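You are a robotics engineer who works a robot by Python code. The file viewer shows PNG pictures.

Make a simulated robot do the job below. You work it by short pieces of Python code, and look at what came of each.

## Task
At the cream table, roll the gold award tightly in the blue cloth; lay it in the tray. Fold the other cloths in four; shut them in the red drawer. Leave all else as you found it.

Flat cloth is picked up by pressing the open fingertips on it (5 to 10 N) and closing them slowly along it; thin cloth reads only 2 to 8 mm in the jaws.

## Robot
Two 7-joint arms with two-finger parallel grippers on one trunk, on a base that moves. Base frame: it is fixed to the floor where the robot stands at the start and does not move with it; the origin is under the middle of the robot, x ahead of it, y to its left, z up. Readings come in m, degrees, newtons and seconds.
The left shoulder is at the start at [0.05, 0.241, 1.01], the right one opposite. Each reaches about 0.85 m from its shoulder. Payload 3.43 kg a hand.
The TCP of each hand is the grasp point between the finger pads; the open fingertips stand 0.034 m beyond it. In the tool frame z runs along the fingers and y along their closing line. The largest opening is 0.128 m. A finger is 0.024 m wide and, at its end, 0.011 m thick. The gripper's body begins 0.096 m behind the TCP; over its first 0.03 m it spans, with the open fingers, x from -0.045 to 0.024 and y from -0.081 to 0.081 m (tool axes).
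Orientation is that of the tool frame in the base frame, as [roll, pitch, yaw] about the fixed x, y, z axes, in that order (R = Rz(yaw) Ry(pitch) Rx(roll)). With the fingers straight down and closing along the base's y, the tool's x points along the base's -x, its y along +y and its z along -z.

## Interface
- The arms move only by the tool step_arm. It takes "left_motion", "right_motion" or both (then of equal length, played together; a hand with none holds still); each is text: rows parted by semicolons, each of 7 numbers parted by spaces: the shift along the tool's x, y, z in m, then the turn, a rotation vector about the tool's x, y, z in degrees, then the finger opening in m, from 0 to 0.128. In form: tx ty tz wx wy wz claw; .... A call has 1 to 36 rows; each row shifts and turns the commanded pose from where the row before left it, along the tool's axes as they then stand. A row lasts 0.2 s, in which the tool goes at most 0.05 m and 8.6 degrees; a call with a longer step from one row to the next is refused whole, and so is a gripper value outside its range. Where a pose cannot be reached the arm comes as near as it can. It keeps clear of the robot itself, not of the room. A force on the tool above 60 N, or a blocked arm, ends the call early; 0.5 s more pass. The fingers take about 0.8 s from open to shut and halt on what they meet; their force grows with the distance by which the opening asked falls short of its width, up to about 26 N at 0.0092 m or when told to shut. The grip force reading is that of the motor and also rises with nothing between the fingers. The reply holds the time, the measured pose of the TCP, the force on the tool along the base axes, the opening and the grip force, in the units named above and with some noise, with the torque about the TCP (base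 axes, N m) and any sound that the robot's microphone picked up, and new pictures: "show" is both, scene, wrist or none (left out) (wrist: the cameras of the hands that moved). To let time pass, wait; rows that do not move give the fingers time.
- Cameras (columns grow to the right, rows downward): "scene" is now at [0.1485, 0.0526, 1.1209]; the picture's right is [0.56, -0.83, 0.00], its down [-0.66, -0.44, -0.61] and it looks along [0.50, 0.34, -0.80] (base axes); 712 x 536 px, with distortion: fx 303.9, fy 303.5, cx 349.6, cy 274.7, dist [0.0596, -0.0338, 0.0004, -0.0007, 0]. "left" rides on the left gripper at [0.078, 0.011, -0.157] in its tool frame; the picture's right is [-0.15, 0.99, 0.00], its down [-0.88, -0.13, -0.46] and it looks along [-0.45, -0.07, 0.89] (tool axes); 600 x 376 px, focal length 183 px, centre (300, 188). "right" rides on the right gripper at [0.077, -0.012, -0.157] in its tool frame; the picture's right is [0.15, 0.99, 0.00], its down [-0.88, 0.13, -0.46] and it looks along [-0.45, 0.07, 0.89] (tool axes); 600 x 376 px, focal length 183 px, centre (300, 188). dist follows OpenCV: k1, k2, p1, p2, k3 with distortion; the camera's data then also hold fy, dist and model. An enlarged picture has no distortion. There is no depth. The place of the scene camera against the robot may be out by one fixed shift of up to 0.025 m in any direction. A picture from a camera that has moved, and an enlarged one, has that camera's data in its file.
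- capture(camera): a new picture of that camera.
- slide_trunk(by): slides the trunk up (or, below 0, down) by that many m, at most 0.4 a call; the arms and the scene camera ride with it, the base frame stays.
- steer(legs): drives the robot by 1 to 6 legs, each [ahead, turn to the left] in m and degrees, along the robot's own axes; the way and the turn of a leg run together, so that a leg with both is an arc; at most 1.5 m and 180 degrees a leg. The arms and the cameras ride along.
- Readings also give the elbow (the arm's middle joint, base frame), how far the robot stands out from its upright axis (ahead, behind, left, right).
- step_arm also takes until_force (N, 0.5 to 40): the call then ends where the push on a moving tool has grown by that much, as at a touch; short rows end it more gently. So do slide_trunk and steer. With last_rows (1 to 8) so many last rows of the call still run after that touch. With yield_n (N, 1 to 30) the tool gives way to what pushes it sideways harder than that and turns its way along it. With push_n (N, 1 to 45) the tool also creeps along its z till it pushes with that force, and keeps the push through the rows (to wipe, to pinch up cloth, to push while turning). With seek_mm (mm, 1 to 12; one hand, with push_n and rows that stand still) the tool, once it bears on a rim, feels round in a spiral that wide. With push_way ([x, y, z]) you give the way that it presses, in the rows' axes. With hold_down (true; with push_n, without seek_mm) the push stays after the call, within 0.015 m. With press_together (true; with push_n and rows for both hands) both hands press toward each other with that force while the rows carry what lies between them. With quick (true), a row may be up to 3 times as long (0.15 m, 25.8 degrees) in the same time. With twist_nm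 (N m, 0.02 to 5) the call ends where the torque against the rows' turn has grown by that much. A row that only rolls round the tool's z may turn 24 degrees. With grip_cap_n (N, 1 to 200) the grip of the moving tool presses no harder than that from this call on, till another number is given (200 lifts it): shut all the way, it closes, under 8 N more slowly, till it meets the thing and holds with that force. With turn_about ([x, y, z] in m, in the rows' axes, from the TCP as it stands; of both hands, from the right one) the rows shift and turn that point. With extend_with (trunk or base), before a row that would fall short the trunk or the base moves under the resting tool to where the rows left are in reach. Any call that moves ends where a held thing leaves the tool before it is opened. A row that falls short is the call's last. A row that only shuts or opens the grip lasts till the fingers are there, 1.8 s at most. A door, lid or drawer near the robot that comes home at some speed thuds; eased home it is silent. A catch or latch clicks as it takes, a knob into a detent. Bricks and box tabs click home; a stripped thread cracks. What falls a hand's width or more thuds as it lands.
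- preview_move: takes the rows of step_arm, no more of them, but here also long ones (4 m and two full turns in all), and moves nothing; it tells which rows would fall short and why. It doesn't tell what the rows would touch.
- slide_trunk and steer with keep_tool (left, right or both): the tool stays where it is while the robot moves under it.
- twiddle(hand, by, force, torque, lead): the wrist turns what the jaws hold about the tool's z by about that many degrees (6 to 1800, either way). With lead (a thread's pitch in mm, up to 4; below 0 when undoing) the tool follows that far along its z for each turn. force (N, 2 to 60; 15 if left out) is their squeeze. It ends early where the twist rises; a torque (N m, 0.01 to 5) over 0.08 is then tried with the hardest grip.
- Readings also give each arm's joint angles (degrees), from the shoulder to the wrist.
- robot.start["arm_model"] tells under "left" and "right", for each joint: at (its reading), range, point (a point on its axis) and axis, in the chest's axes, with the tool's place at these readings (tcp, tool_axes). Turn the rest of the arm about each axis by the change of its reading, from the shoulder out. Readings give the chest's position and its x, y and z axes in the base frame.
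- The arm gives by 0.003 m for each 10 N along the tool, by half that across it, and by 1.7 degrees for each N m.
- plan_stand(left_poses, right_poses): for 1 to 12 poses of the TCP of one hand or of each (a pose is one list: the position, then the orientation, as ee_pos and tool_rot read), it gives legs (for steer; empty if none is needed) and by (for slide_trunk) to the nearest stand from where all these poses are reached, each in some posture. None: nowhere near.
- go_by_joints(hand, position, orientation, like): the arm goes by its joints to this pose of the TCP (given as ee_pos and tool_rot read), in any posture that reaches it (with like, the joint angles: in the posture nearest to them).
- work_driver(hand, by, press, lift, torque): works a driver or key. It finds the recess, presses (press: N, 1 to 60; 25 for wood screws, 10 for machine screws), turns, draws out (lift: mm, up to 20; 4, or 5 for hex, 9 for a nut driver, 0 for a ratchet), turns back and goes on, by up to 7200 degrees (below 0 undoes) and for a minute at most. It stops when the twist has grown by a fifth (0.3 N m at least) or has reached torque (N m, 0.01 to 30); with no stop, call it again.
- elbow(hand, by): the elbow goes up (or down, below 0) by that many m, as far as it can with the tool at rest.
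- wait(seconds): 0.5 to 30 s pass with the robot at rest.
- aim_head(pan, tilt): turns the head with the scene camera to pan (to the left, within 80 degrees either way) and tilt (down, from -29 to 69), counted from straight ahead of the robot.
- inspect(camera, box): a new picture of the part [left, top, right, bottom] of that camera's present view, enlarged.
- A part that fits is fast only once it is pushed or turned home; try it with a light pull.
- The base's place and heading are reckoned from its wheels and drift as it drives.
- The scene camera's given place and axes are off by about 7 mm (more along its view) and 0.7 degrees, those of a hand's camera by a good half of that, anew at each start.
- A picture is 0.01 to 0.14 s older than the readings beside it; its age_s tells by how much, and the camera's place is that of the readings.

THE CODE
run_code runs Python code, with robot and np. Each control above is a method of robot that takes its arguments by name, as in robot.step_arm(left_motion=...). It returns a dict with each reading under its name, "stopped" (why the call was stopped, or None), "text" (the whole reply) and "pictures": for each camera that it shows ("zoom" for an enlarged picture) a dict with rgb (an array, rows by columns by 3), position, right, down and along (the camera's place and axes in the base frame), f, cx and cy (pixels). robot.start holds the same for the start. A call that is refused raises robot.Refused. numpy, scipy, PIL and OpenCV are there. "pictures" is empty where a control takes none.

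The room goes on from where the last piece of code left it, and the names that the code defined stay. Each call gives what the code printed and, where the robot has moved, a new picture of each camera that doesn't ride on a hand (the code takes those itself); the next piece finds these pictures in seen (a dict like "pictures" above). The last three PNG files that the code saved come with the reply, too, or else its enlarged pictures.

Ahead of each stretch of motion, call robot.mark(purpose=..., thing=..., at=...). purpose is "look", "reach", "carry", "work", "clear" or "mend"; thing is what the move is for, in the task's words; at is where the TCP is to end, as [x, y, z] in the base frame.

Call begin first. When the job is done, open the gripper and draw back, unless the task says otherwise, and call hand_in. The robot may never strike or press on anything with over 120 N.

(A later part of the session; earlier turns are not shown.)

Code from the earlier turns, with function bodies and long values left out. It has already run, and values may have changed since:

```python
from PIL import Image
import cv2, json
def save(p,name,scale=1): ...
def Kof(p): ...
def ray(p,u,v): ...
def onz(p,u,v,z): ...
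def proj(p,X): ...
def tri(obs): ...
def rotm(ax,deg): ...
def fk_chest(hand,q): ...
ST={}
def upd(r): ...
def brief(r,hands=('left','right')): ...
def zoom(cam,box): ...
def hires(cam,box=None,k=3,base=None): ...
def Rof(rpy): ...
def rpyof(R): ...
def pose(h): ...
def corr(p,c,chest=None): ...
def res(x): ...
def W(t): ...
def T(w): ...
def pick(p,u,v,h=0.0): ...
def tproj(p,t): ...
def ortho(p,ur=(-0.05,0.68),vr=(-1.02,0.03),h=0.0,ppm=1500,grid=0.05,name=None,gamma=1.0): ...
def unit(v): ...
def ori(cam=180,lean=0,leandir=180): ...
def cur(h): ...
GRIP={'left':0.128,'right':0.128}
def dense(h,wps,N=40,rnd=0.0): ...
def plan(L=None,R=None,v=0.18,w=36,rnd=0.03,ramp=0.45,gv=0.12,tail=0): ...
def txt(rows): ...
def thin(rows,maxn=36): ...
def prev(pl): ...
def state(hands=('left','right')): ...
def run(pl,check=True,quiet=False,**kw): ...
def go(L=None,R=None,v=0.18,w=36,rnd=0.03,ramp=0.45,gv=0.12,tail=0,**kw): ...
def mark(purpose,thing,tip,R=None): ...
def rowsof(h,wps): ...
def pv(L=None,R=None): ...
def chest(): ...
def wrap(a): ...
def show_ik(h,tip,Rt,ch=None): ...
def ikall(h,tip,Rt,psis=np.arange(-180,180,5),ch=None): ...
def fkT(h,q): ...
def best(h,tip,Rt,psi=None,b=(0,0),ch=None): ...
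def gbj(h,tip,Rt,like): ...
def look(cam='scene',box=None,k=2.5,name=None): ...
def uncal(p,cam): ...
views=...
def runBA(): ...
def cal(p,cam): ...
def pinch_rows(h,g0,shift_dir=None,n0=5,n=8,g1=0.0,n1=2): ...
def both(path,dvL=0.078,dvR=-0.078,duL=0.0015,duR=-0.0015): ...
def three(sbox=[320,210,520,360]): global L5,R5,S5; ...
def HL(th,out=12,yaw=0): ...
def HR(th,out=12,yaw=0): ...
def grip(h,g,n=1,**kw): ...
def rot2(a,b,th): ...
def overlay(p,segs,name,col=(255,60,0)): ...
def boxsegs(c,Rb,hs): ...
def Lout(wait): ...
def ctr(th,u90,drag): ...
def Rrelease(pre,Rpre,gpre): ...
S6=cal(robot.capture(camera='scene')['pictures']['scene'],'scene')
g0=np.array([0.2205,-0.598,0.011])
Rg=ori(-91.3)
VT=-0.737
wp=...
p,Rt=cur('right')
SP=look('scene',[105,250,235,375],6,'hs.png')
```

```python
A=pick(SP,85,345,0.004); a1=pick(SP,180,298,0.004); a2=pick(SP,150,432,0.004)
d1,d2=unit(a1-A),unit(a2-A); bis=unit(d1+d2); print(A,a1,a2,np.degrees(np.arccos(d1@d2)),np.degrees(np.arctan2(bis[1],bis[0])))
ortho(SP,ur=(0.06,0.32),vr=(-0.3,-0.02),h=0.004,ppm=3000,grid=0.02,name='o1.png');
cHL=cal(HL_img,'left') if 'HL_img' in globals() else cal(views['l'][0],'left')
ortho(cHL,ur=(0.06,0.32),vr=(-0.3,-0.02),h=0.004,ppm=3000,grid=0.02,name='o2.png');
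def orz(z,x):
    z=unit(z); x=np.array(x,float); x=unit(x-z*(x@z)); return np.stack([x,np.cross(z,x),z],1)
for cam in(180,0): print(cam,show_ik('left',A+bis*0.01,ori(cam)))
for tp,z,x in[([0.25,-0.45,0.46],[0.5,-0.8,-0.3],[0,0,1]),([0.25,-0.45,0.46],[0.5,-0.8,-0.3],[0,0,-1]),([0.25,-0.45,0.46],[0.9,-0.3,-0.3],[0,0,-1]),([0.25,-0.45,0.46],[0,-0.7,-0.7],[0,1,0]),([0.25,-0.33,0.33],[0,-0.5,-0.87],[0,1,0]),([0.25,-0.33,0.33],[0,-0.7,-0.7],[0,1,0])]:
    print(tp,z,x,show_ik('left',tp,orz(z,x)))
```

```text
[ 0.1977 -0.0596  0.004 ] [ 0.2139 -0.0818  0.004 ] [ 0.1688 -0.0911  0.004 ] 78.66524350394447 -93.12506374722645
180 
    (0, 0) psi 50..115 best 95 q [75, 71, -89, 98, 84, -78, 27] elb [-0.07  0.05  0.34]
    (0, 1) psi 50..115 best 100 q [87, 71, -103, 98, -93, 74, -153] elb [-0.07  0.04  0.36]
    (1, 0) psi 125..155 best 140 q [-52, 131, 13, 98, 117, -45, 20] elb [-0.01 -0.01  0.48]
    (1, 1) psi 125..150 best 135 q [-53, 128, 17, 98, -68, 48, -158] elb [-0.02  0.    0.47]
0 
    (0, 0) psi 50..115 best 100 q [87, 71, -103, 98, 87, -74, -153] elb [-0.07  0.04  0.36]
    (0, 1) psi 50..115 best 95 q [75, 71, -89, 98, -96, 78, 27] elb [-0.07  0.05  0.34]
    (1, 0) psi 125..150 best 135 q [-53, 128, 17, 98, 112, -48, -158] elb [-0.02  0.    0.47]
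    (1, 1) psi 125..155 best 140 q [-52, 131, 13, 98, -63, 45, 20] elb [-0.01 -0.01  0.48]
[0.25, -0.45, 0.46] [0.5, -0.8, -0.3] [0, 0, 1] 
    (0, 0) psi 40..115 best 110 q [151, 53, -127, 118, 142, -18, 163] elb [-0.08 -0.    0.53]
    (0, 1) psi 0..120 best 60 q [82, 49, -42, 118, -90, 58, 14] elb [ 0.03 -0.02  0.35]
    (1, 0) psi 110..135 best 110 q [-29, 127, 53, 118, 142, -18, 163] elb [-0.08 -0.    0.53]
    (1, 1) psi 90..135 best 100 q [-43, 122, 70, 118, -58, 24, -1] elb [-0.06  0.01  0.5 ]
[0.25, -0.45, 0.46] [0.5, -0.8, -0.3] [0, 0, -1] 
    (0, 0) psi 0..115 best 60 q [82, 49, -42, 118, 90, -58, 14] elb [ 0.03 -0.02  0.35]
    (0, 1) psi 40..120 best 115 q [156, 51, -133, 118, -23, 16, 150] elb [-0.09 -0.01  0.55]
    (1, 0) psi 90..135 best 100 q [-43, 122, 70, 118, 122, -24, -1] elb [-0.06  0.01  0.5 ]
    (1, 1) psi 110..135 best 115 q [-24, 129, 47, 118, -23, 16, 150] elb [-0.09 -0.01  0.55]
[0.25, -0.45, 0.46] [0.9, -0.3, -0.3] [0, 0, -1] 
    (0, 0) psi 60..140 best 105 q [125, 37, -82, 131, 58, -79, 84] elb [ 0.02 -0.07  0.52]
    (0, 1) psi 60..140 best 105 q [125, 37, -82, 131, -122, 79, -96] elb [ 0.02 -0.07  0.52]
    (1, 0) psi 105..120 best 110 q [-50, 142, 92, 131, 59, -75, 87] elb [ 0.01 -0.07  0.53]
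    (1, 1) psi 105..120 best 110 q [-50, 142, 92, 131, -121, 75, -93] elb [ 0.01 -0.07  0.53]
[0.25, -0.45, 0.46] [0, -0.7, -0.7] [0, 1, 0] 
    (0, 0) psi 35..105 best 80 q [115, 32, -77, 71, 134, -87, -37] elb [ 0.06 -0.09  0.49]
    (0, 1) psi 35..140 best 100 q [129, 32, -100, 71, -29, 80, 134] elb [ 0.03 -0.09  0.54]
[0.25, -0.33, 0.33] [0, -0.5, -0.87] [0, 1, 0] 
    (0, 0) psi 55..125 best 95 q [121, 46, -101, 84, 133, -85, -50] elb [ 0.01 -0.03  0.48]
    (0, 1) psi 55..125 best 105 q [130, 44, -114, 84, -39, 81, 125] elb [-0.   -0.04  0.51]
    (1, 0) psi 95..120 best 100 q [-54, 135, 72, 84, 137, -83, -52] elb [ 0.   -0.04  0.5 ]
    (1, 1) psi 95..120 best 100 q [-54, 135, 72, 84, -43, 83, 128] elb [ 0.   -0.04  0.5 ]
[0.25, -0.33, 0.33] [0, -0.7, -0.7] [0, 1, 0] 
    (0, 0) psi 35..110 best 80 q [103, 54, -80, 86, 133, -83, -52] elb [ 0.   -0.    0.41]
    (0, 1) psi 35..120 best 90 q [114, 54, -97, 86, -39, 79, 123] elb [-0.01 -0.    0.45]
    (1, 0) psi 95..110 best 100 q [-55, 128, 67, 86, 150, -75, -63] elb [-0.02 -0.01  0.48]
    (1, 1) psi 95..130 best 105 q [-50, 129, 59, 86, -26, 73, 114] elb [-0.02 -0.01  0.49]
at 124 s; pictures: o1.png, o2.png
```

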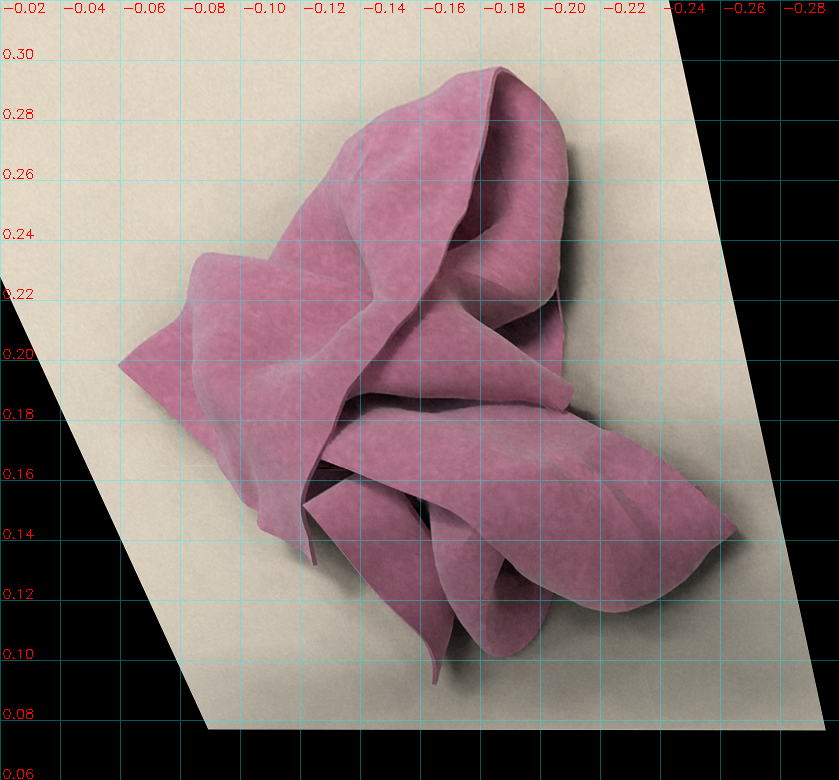

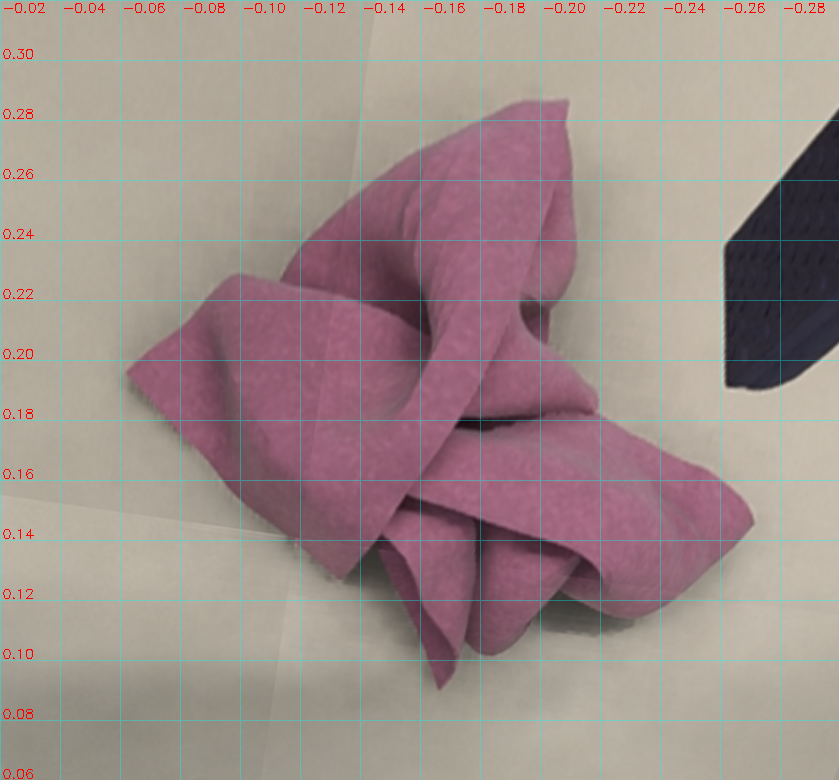

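```python
PA=np.array([0.1955,-0.077,0]); RA=ori(88)
mark('reach','pink cloth',PA,RA)
r=go(L=[(PA+[0,-0.03,0.11],RA,0.027),(PA+[0,0,0.05],),(PA+[0,0,0.012],)],v=[0.2,0.12,0.06],rnd=0.04)
L5=look('left',[220,120,380,240],5,'hl.png'); S5=look('scene',[80,250,235,375],5,'hs.png')
```

```text
t=127.7 rows=15 stopped=None ["left joints allow a turn about the tool's z of: [100.0, -230.0]"]
 left: tip [ 0.1955 -0.0762  0.0126] z [ 0. -0. -1.] x [0.03 1.   0.  ] F [ 0.9 -0.7  1.4] w 0.0269 gf 0.0 q [66.5, 71.0, -76.5, 99.6, 81.0, -82.5, -63.8] elb [-0.08  0.05  0.33]
at 128 s; pictures: scene, hl.png, hs.png
```

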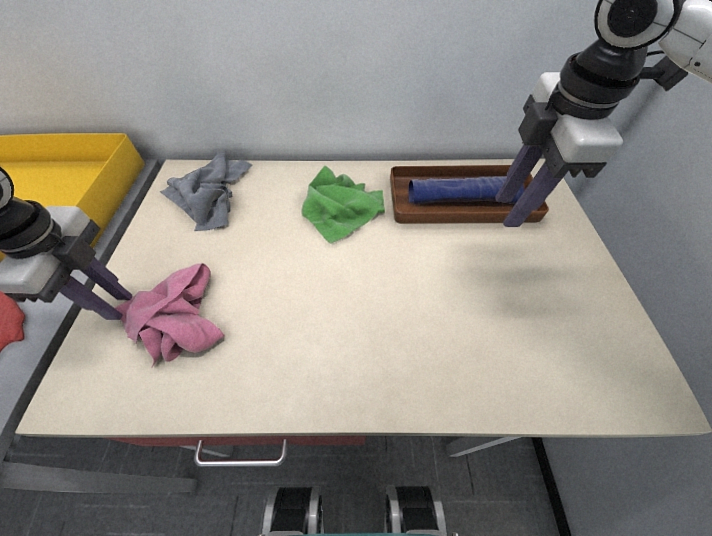

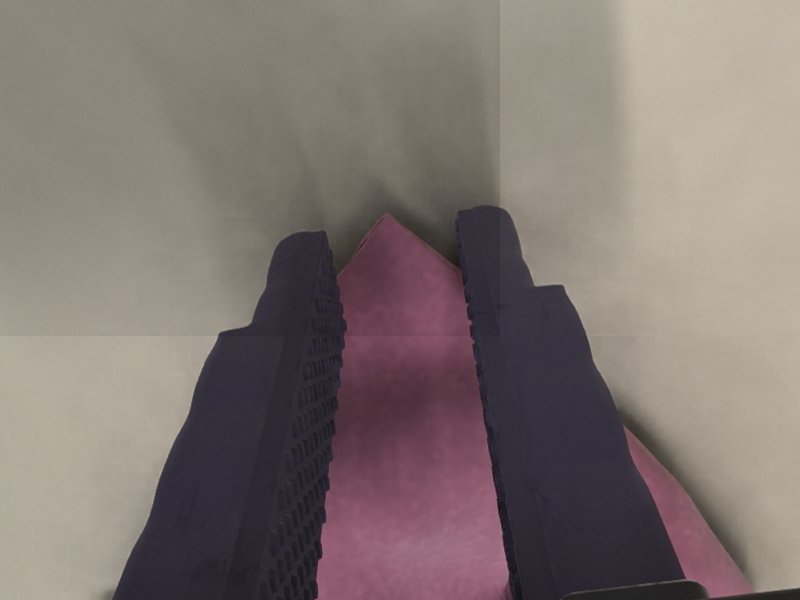

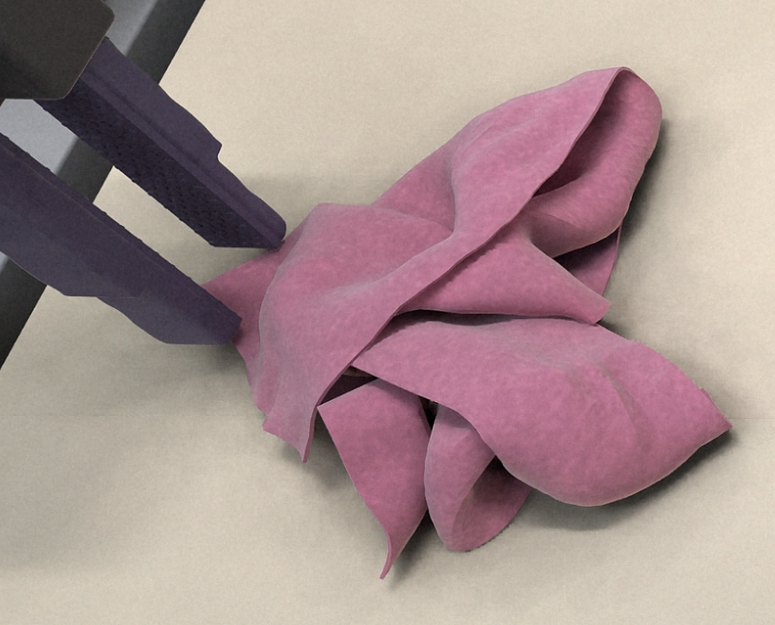

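```python
PA=np.array([0.1955,-0.080,0])
mark('work','pink cloth',PA,RA)
r=go(L=[(PA+[0,0,0.004],)],v=0.05,quiet=True)
r=run({'left':pinch_rows('left',0.027,None,n0=4,n=6,n1=3)},push_n=7)
GRIP['left']=0.0
RH=orz([0.1,-0.72,-0.68],[0,1,-0.3])
pl=plan(L=[(PA+[0,-0.02,0.10],ori(88,5,90)),([0.22,-0.22,0.30],ori(90,30,95)),([0.24,-0.43,0.44],RH)],v=[0.12,0.2,0.2],rnd=0.08,tail=2); print(prev(pl))
```

```text
t=133.6 rows=13 stopped=None ["left joints allow a turn about the tool's z of: [110.0, -230.0]"]
 left: tip [ 0.1961 -0.0808  0.0014] z [ 0.01 -0.   -1.  ] x [0.03 1.   0.  ] F [ 0.6 -1.   7.5] w 0.0021 gf 25.6 q [65.1, 70.2, -76.8, 99.2, 80.1, -81.0, -63.5] elb [-0.07  0.04  0.32]
every row is in reach
at 134 s; pictures: scene
```

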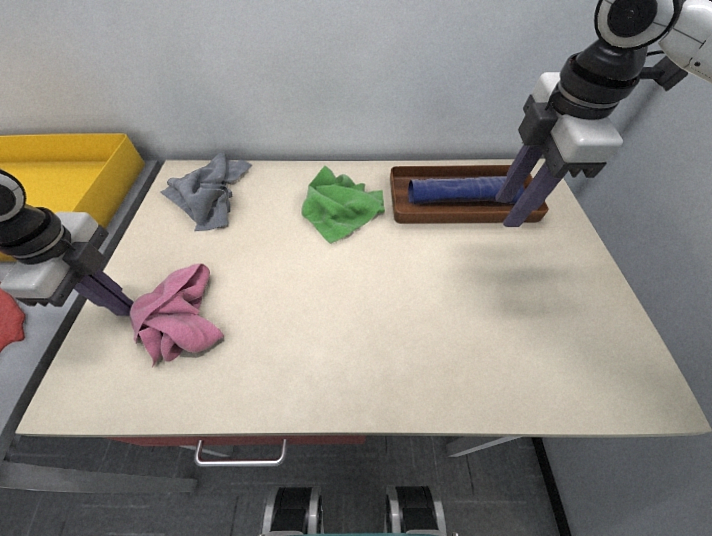

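```python
mark('work','pink cloth',[0.24,-0.43,0.44],RH)
r=run(pl)
r=upd(robot.aim_head(pan=0,tilt=40))
S5=look('scene',[200,20,480,440],2.5,'hs.png')
```

```text
t=137.9 rows=21 stopped=None ["left joints allow a turn about the tool's z of: [140.0, -230.0]"]
 left: tip [ 0.2411 -0.4315  0.4353] z [ 0.1  -0.72 -0.69] x [ 0.05  0.69 -0.72] F [1.1 0.6 0.1] w 0.0021 gf 25.9 q [99.1, 36.6, -54.2, 85.8, 116.6, -88.6, -29.6] elb [ 0.07 -0.07  0.42]
at 142 s; pictures: scene, hs.png
```

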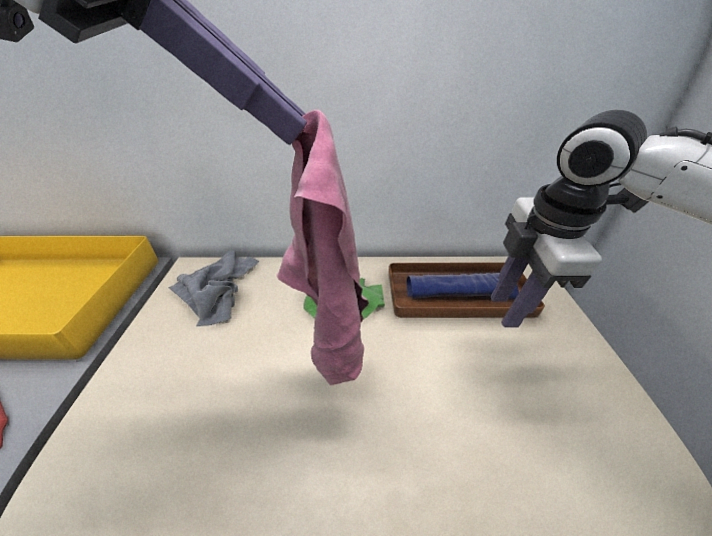

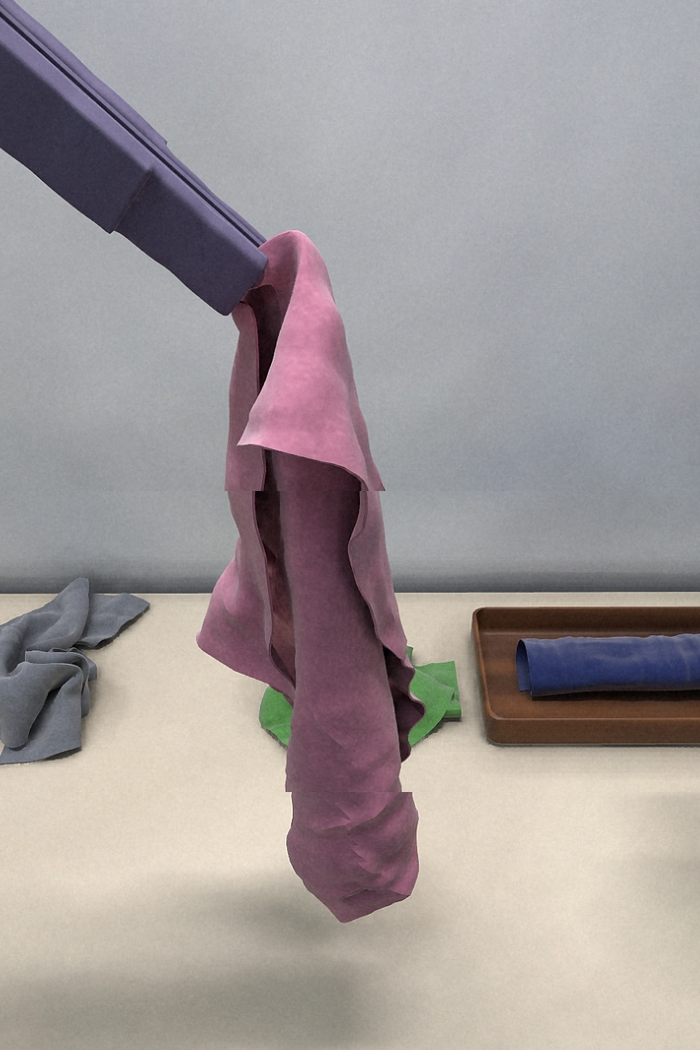

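```python
r=upd(robot.wait(seconds=3))
S5=look('scene',[250,90,410,400],3.5,'hs.png')
L5=look('left',[200,0,420,220],4,'hl.png')
print(T(L5['position']),T(S5['position']))
```

```text
[ 0.2399 -0.2438  0.5075] [-0.0482 -0.4781  0.5137]
at 145 s; pictures: scene, hs.png, hl.png
```

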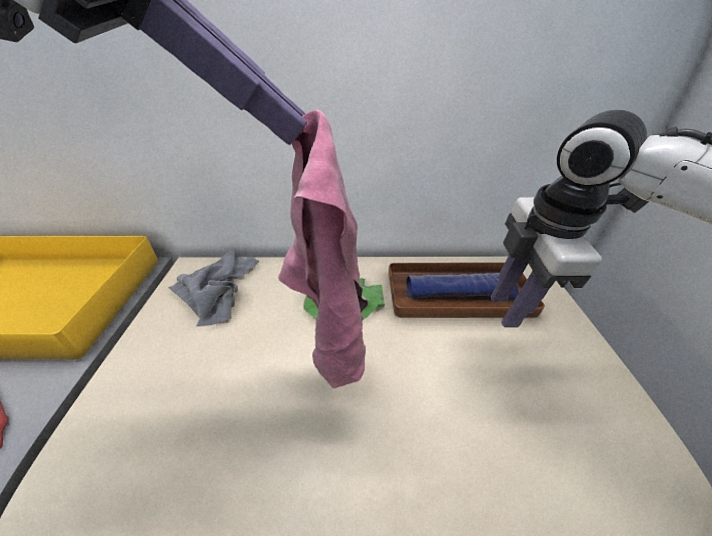

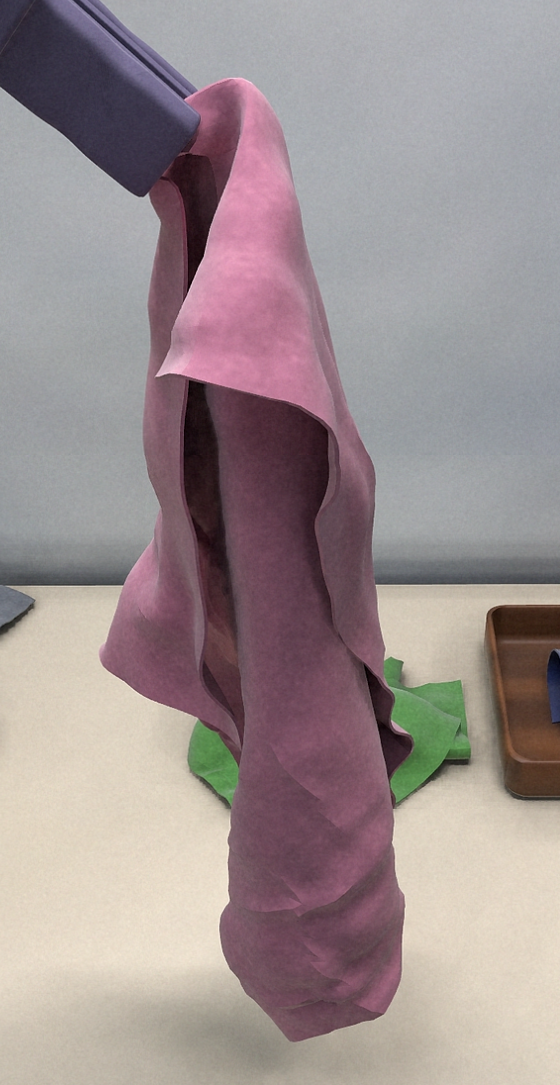

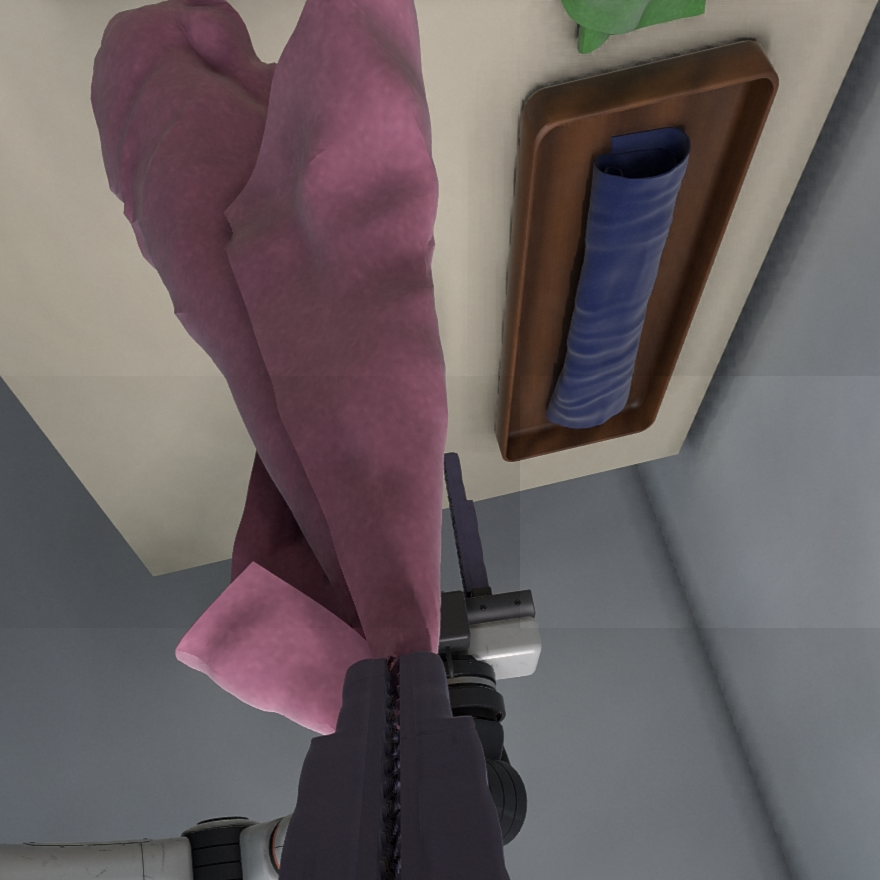

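```python
def tr2(a,ua,b,ub):
    X,e=tri([(a,*ua),(b,*ub)]); return T(X).round(4),round(float(e.max()),4)
print('B',tr2(S5,(157,376),L5,(254,562)))
print('hem2',tr2(S5,(330,425),L5,(177,655)))
def epi(a,ua,b,name,dr=(0.15,0.7)):
    segs=[]
    for u in ua:
        o,d=ray(a,*u); segs.append((T(o+d*dr[0]),T(o+d*dr[1])))
    overlay(b,segs,name,(0,255,255))
L6=look('left',[200,100,340,220],6)
epi(S5,[(157,376),(190,300),(250,395),(330,425),(240,80)],L6,'hl.png',(0.2,0.45))
S6=look('scene',[275,100,375,230],6,'hs.png')
```

```text
B (array([ 0.2108, -0.4266,  0.3872]), 0.0002)
hem2 (array([ 0.1735, -0.4711,  0.3899]), 0.0032)
at 145 s; pictures: hl.png, hs.png
```

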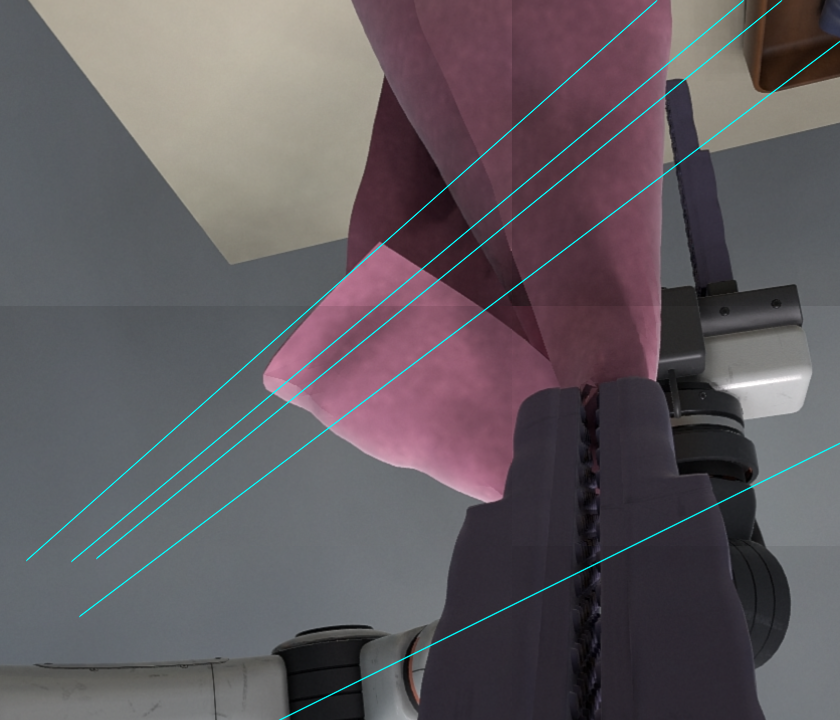

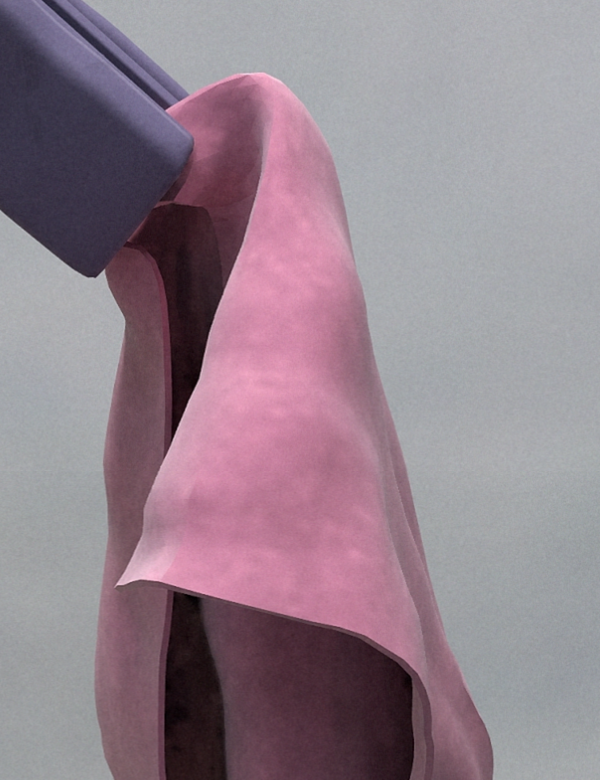

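```python
p,Rt=cur('left'); 
def rollz(Rt,a): return Rt@rotm([0,0,1],a)
Lw=[([0.26,-0.44,0.437],rollz(Rt,-55)),([0.275,-0.445,0.437],rollz(Rt,-110)),([0.28,-0.45,0.437],rollz(Rt,-160))]
RR=orz([0.55,0.83,-0.1],[0.3,-0.2,-0.9])
Rw=[([0.26,-0.74,0.2],ori(-95,30,-100)),([0.23,-0.69,0.3],ori(-110,60,-115)),([0.21,-0.60,0.36],RR,0.04)]
pl=plan(L=Lw,R=Rw,w=38,v=0.18,tail=2); print(prev(pl))
mark('reach','pink cloth',*Rw[-1][:2])
r=run(pl)
r=upd(robot.wait(seconds=2))
S5=look('scene',[250,90,450,400],3.5,'hs.png')
L5=look('left',[150,60,450,300],3,'hl.png')
R5=look('right',[170,20,430,240],3.5,'hr.png')
```

```text
every row is in reach
t=150.6 rows=26 stopped=None ["left joints allow a turn about the tool's z of: [300.0, -70.0]", "right joints allow a turn about the tool's z of: [230.0, -110.0]"]
 left: tip [ 0.2806 -0.4497  0.4374] z [ 0.1  -0.72 -0.69] x [-0.39 -0.66  0.64] F [ 0.5 -0.  -0.5] w 0.0021 gf 26.4 q [113.3, 34.4, -78.8, 74.7, 130.4, -79.0, 118.7] elb [ 0.06 -0.08  0.48]
 right: tip [ 0.2101 -0.6002  0.3594] z [ 0.55  0.83 -0.1 ] x [ 0.26 -0.28 -0.92] F [ 2.2  2.3 -0.8] w 0.0413 gf 0.0 q [69.2, 88.4, -64.6, 136.3, 134.1, -12.3, -63.1] elb [-0.15 -1.03  0.37]
at 154 s; pictures: scene, hs.png, hl.png, hr.png
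```

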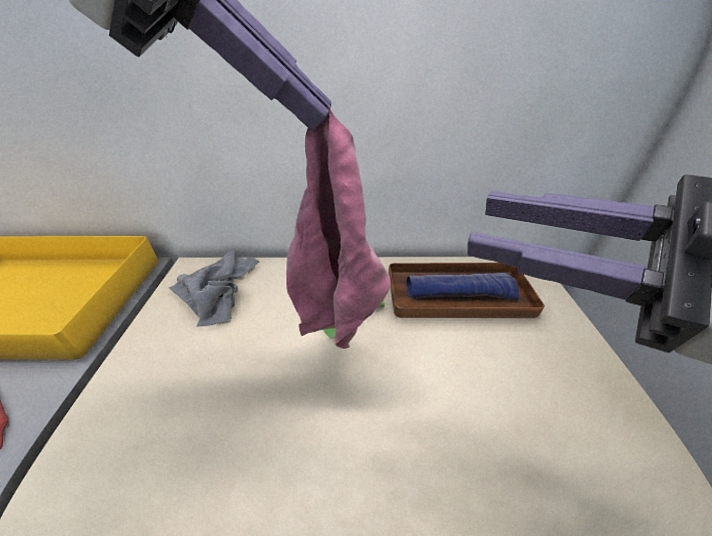

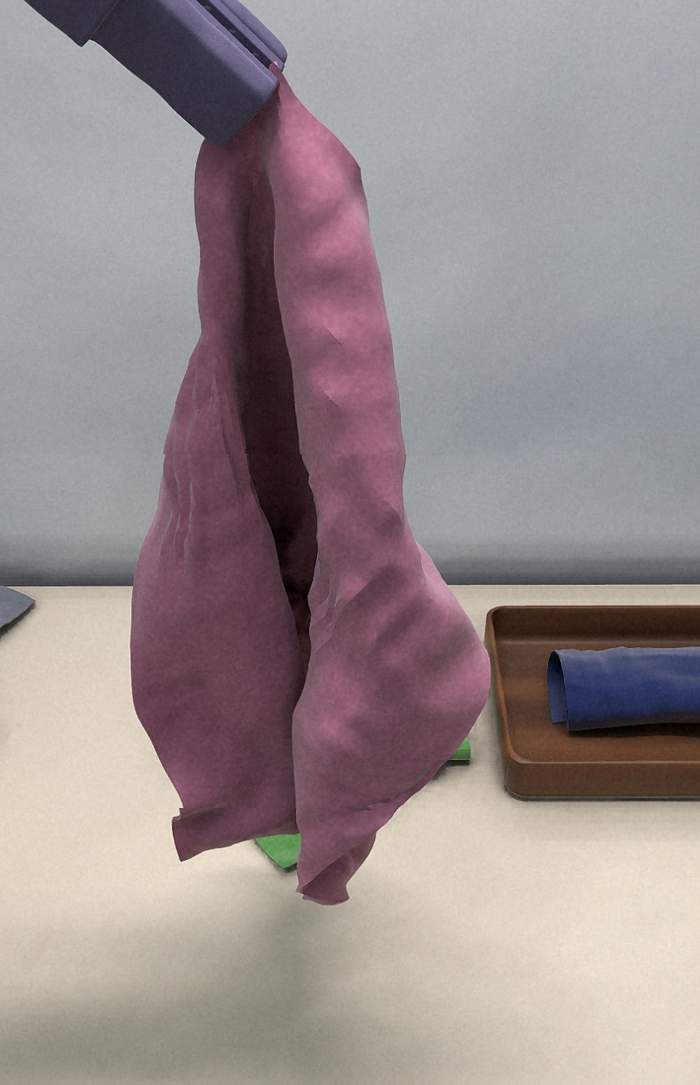

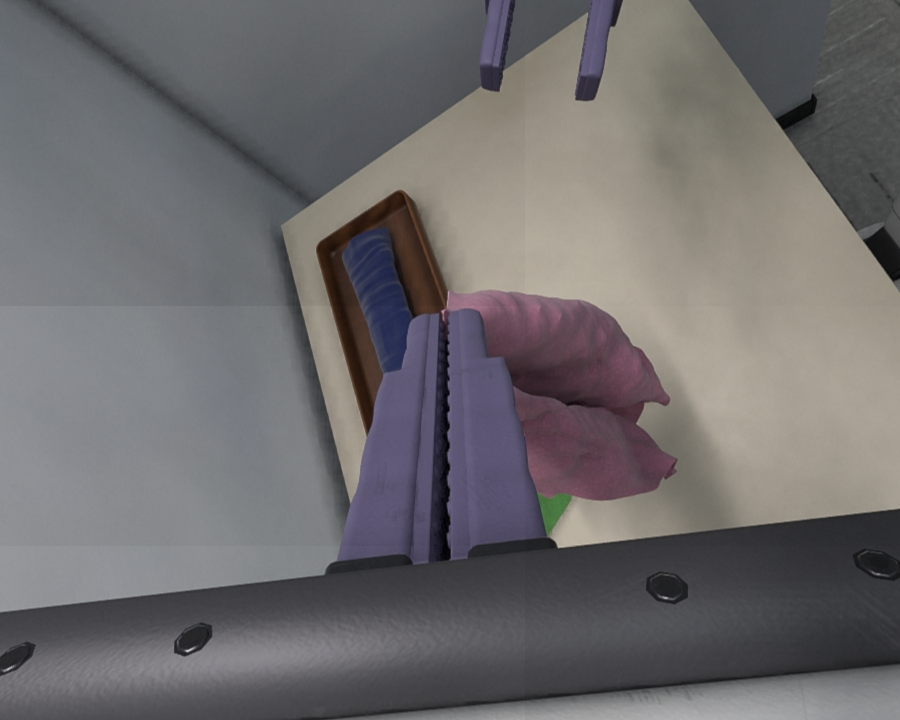

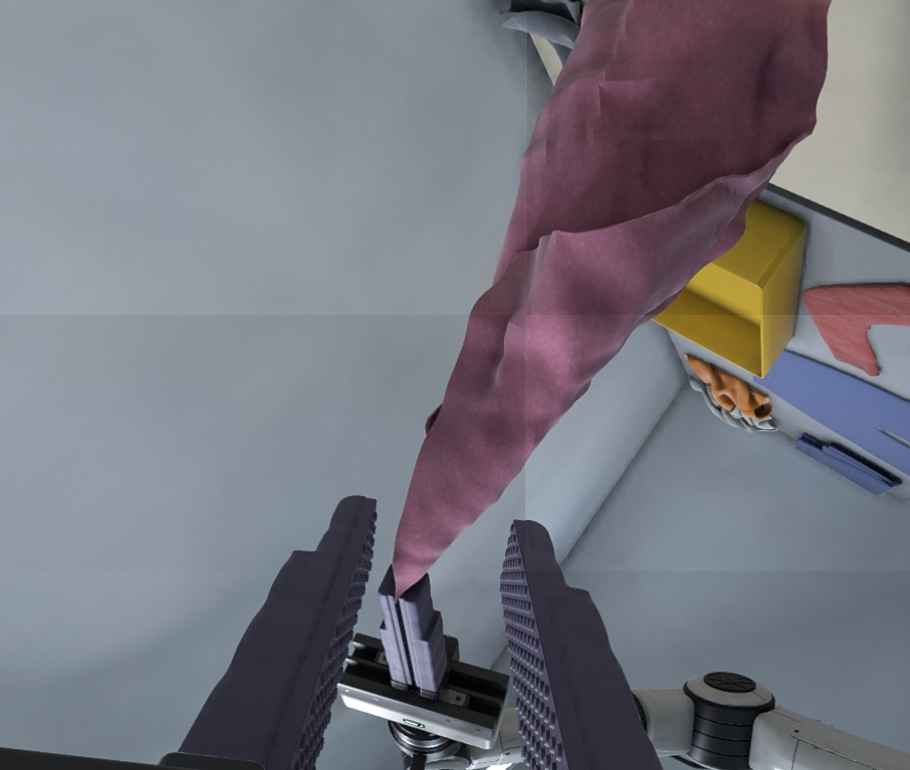

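```python
S6=look('scene',[280,260,400,360],6,'hs.png')
L6=look('left',[310,150,400,235],6,'hl.png'); save(L6,'hl.png',1.6)
R6=look('right',[290,0,440,110],6,'hr.png')
print(tr2(S5,(181,860),L5,(675,468)),tr2(S5,(301,895),L5,(668,403)))
```

```text
(array([ 0.2401, -0.4055,  0.151 ]), 0.0017) (array([ 0.224 , -0.4558,  0.1471]), 0.0002)
at 154 s; pictures: hs.png, hl.png, hr.png
```

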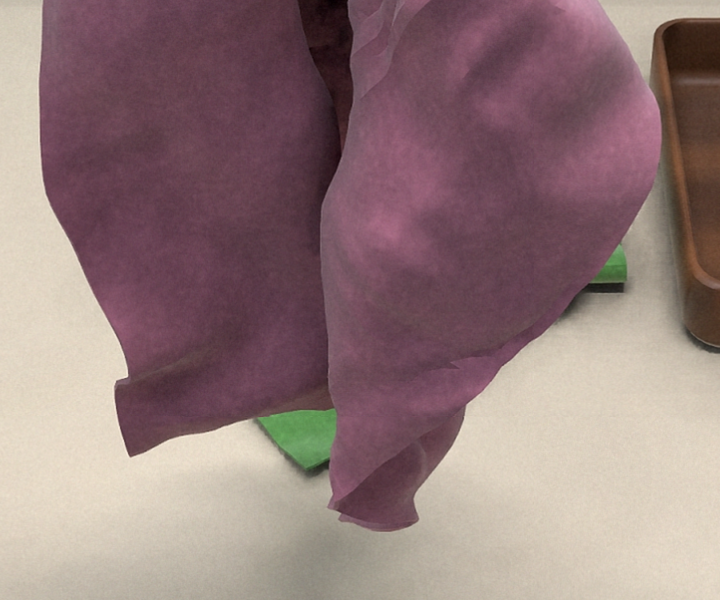

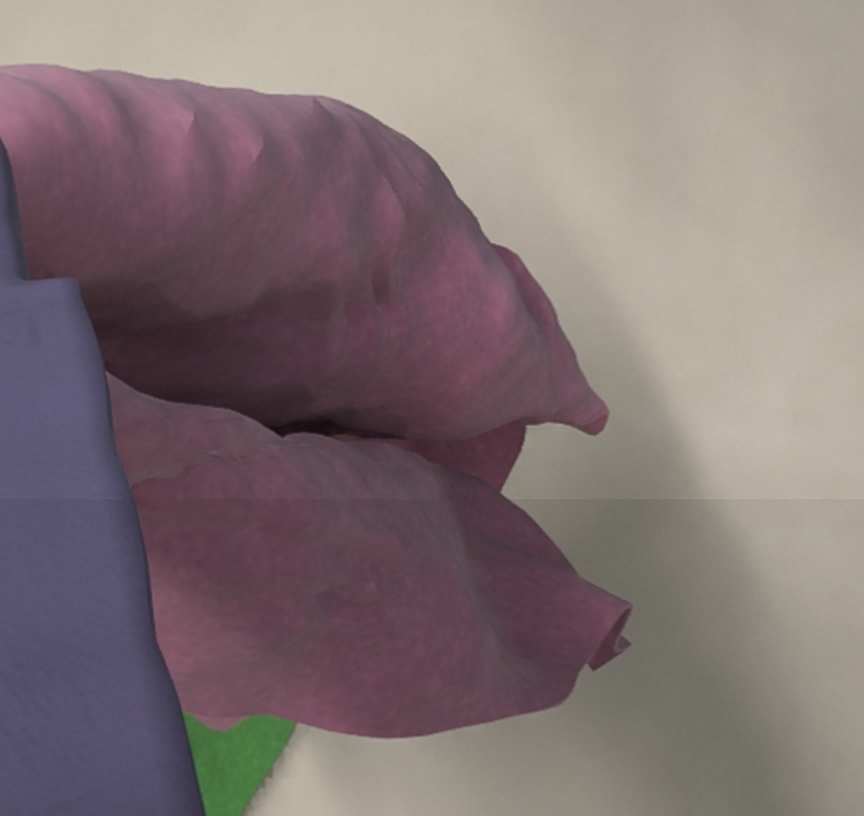

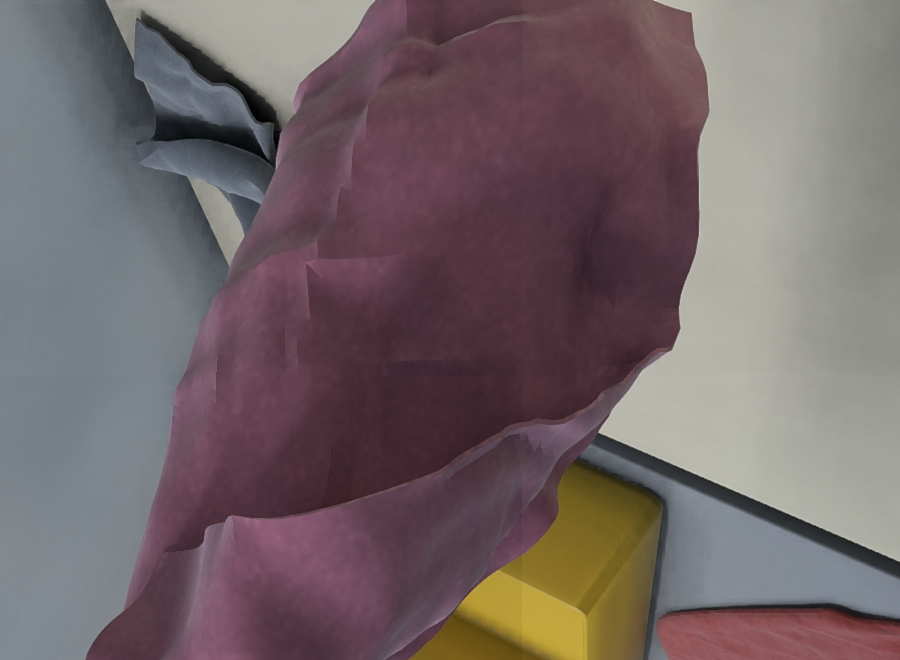

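```python
def epi2(a,pts_,bs,names,dr=(0.25,0.65),sc=1.0):
    cols=[(0,255,255),(255,255,0),(0,255,0),(255,0,0),(0,128,255),(255,255,255),(255,128,0),(200,0,255)]
    for b,name in zip(bs,names):
        im=np.ascontiguousarray(np.asarray(b['rgb']).astype(np.uint8)).copy()
        im=cv2.resize(im,None,fx=sc,fy=sc,interpolation=cv2.INTER_CUBIC)
        for i,u in enumerate(pts_):
            o,d=ray(a,*u); ds=np.arange(dr[0],dr[1],0.02); X=o+np.outer(ds,d); ok=((X-b['position'])@b['along'])>0.02; q=(proj(b,X)*sc).astype(int)
            for k in range(len(ds)-1):
                if ok[k] and ok[k+1]:
                    cv2.line(im,tuple(map(int,q[k])),tuple(map(int,q[k+1])),cols[i%8],1,cv2.LINE_AA); cv2.putText(im,f'{T(X[k])[2]:.2f}',tuple(map(int,q[k])),0,0.35,cols[i%8],1)
        Image.fromarray(im).save(name)
R7=look('right',[230,0,470,200],4)
epi2(S6,[(131,456),(330,508),(417,522),(660,130),(465,405)],[L6,R7],['hl.png','hr.png'],dr=(0.34,0.62),sc=1.3)
```

```text
at 154 s; pictures: hl.png, hr.png
```

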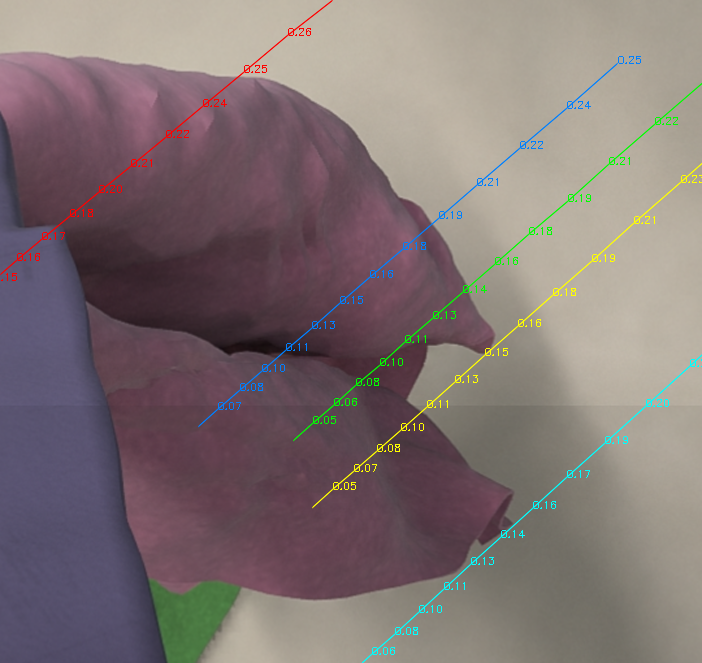

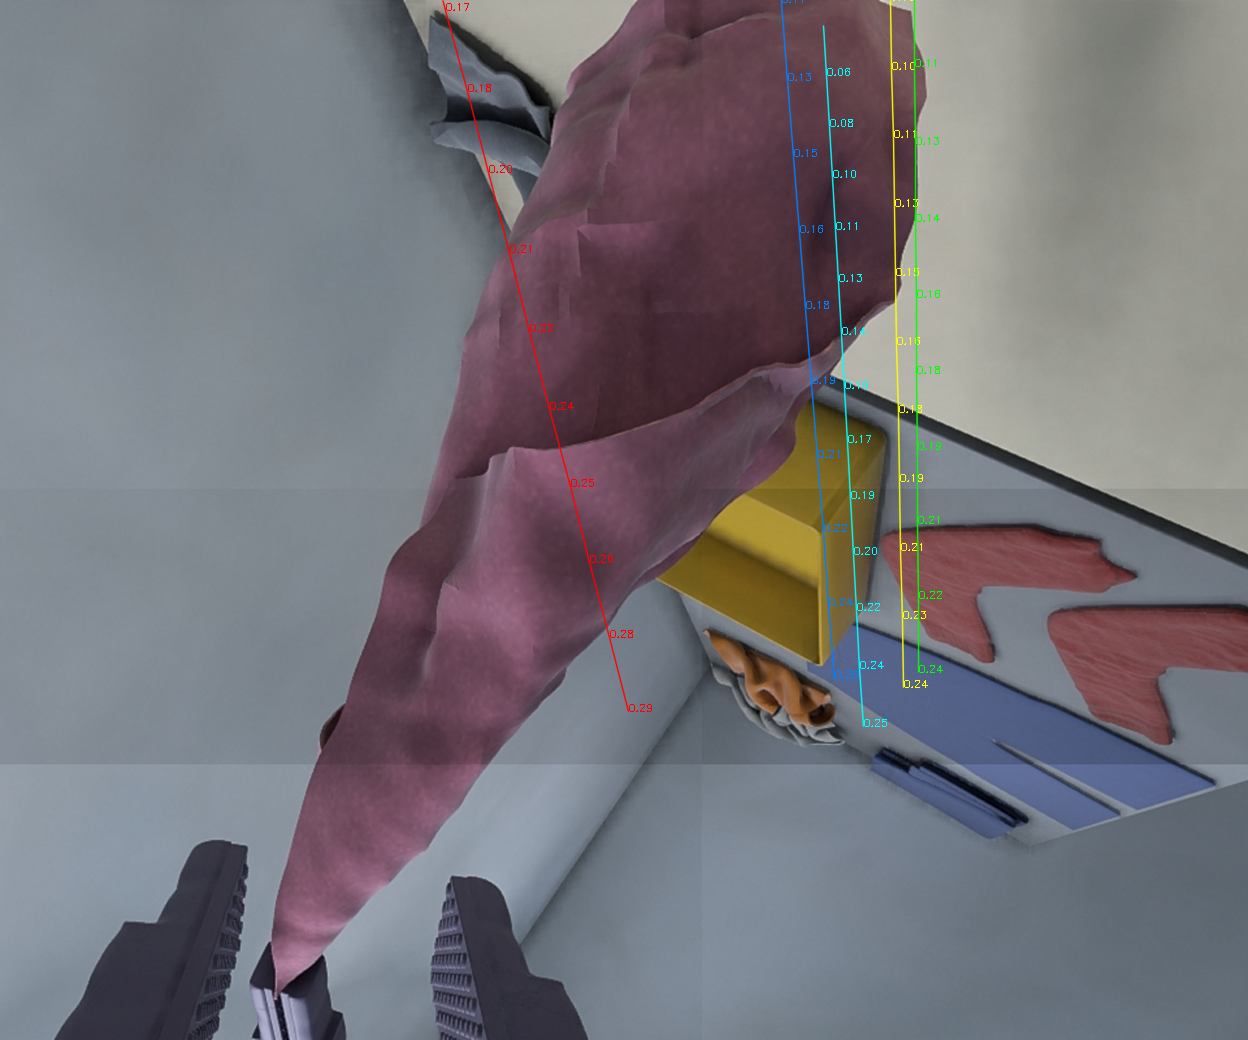

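```python
p,Rt=cur('left')
R2_=rotm([1,0,0],15)@Rt
print(R2_[:,2])
Lw=[([0.16,-0.50,0.385],Rt),([0.15,-0.49,0.32],Rt),([0.25,-0.42,0.2],R2_),([0.32,-0.34,0.09],R2_),([0.36,-0.29,0.035],R2_)]
Rw=[([0.2,-0.72,0.3],ori(-110,60,-115)),([0.19,-0.76,0.24],ori(-100,35,-105)),([0.17,-0.74,0.17],ori(-92,15,-95)),([0.16,-0.72,0.13],ori(-90,5,-90),0.03),([0.15,-0.70,0.12],ori(-90,0),0.03)]
pl=plan(L=Lw,R=Rw,v=0.15,w=36,rnd=0.04,tail=1); print(prev(pl))
```

```text
[ 0.0963 -0.5201 -0.8487]
every row is in reach
at 154 s; pictures: scene
```

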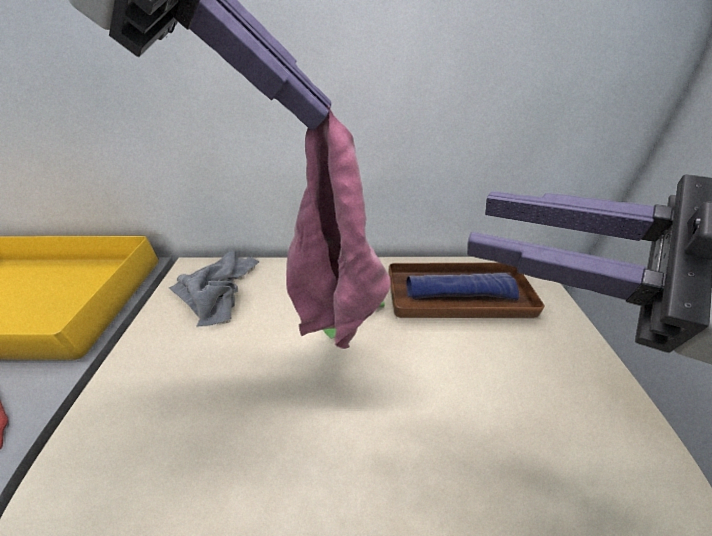

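```python
mark('work','pink cloth',*Lw[-1][:2])
r=run(pl)
r=upd(robot.aim_head(pan=0,tilt=55))
S5=look('scene',[220,190,440,420],4,'hs.png')
ortho(S5,ur=(0.02,0.44),vr=(-0.62,-0.2),h=0.01,ppm=2300,grid=0.02,name='o1.png');
```

```text
t=159.6 rows=25 stopped=None ["left joints allow a turn about the tool's z of: [250.0, -110.0]", "right joints allow a turn about the tool's z of: [190.0, -140.0]"]
 left: tip [ 0.3584 -0.2891  0.035 ] z [ 0.09 -0.52 -0.85] x [-0.39 -0.8   0.45] F [ 0.1 -2.2  1.1] w 0.0021 gf 25.6 q [80.5, 41.2, -93.5, 64.3, 117.6, -62.6, 81.3] elb [ 0.06 -0.05  0.33]
 right: tip [ 0.1506 -0.7001  0.1201] z [ 0. -0. -1.] x [-0. -1.  0.] F [ 0.6 -0.7  1.5] w 0.0297 gf 0.1 q [80.5, 54.1, -74.6, 121.2, 89.0, -99.5, -23.3] elb [ 0.01 -0.96  0.34]
at 161 s; pictures: scene, hs.png, o1.png
```

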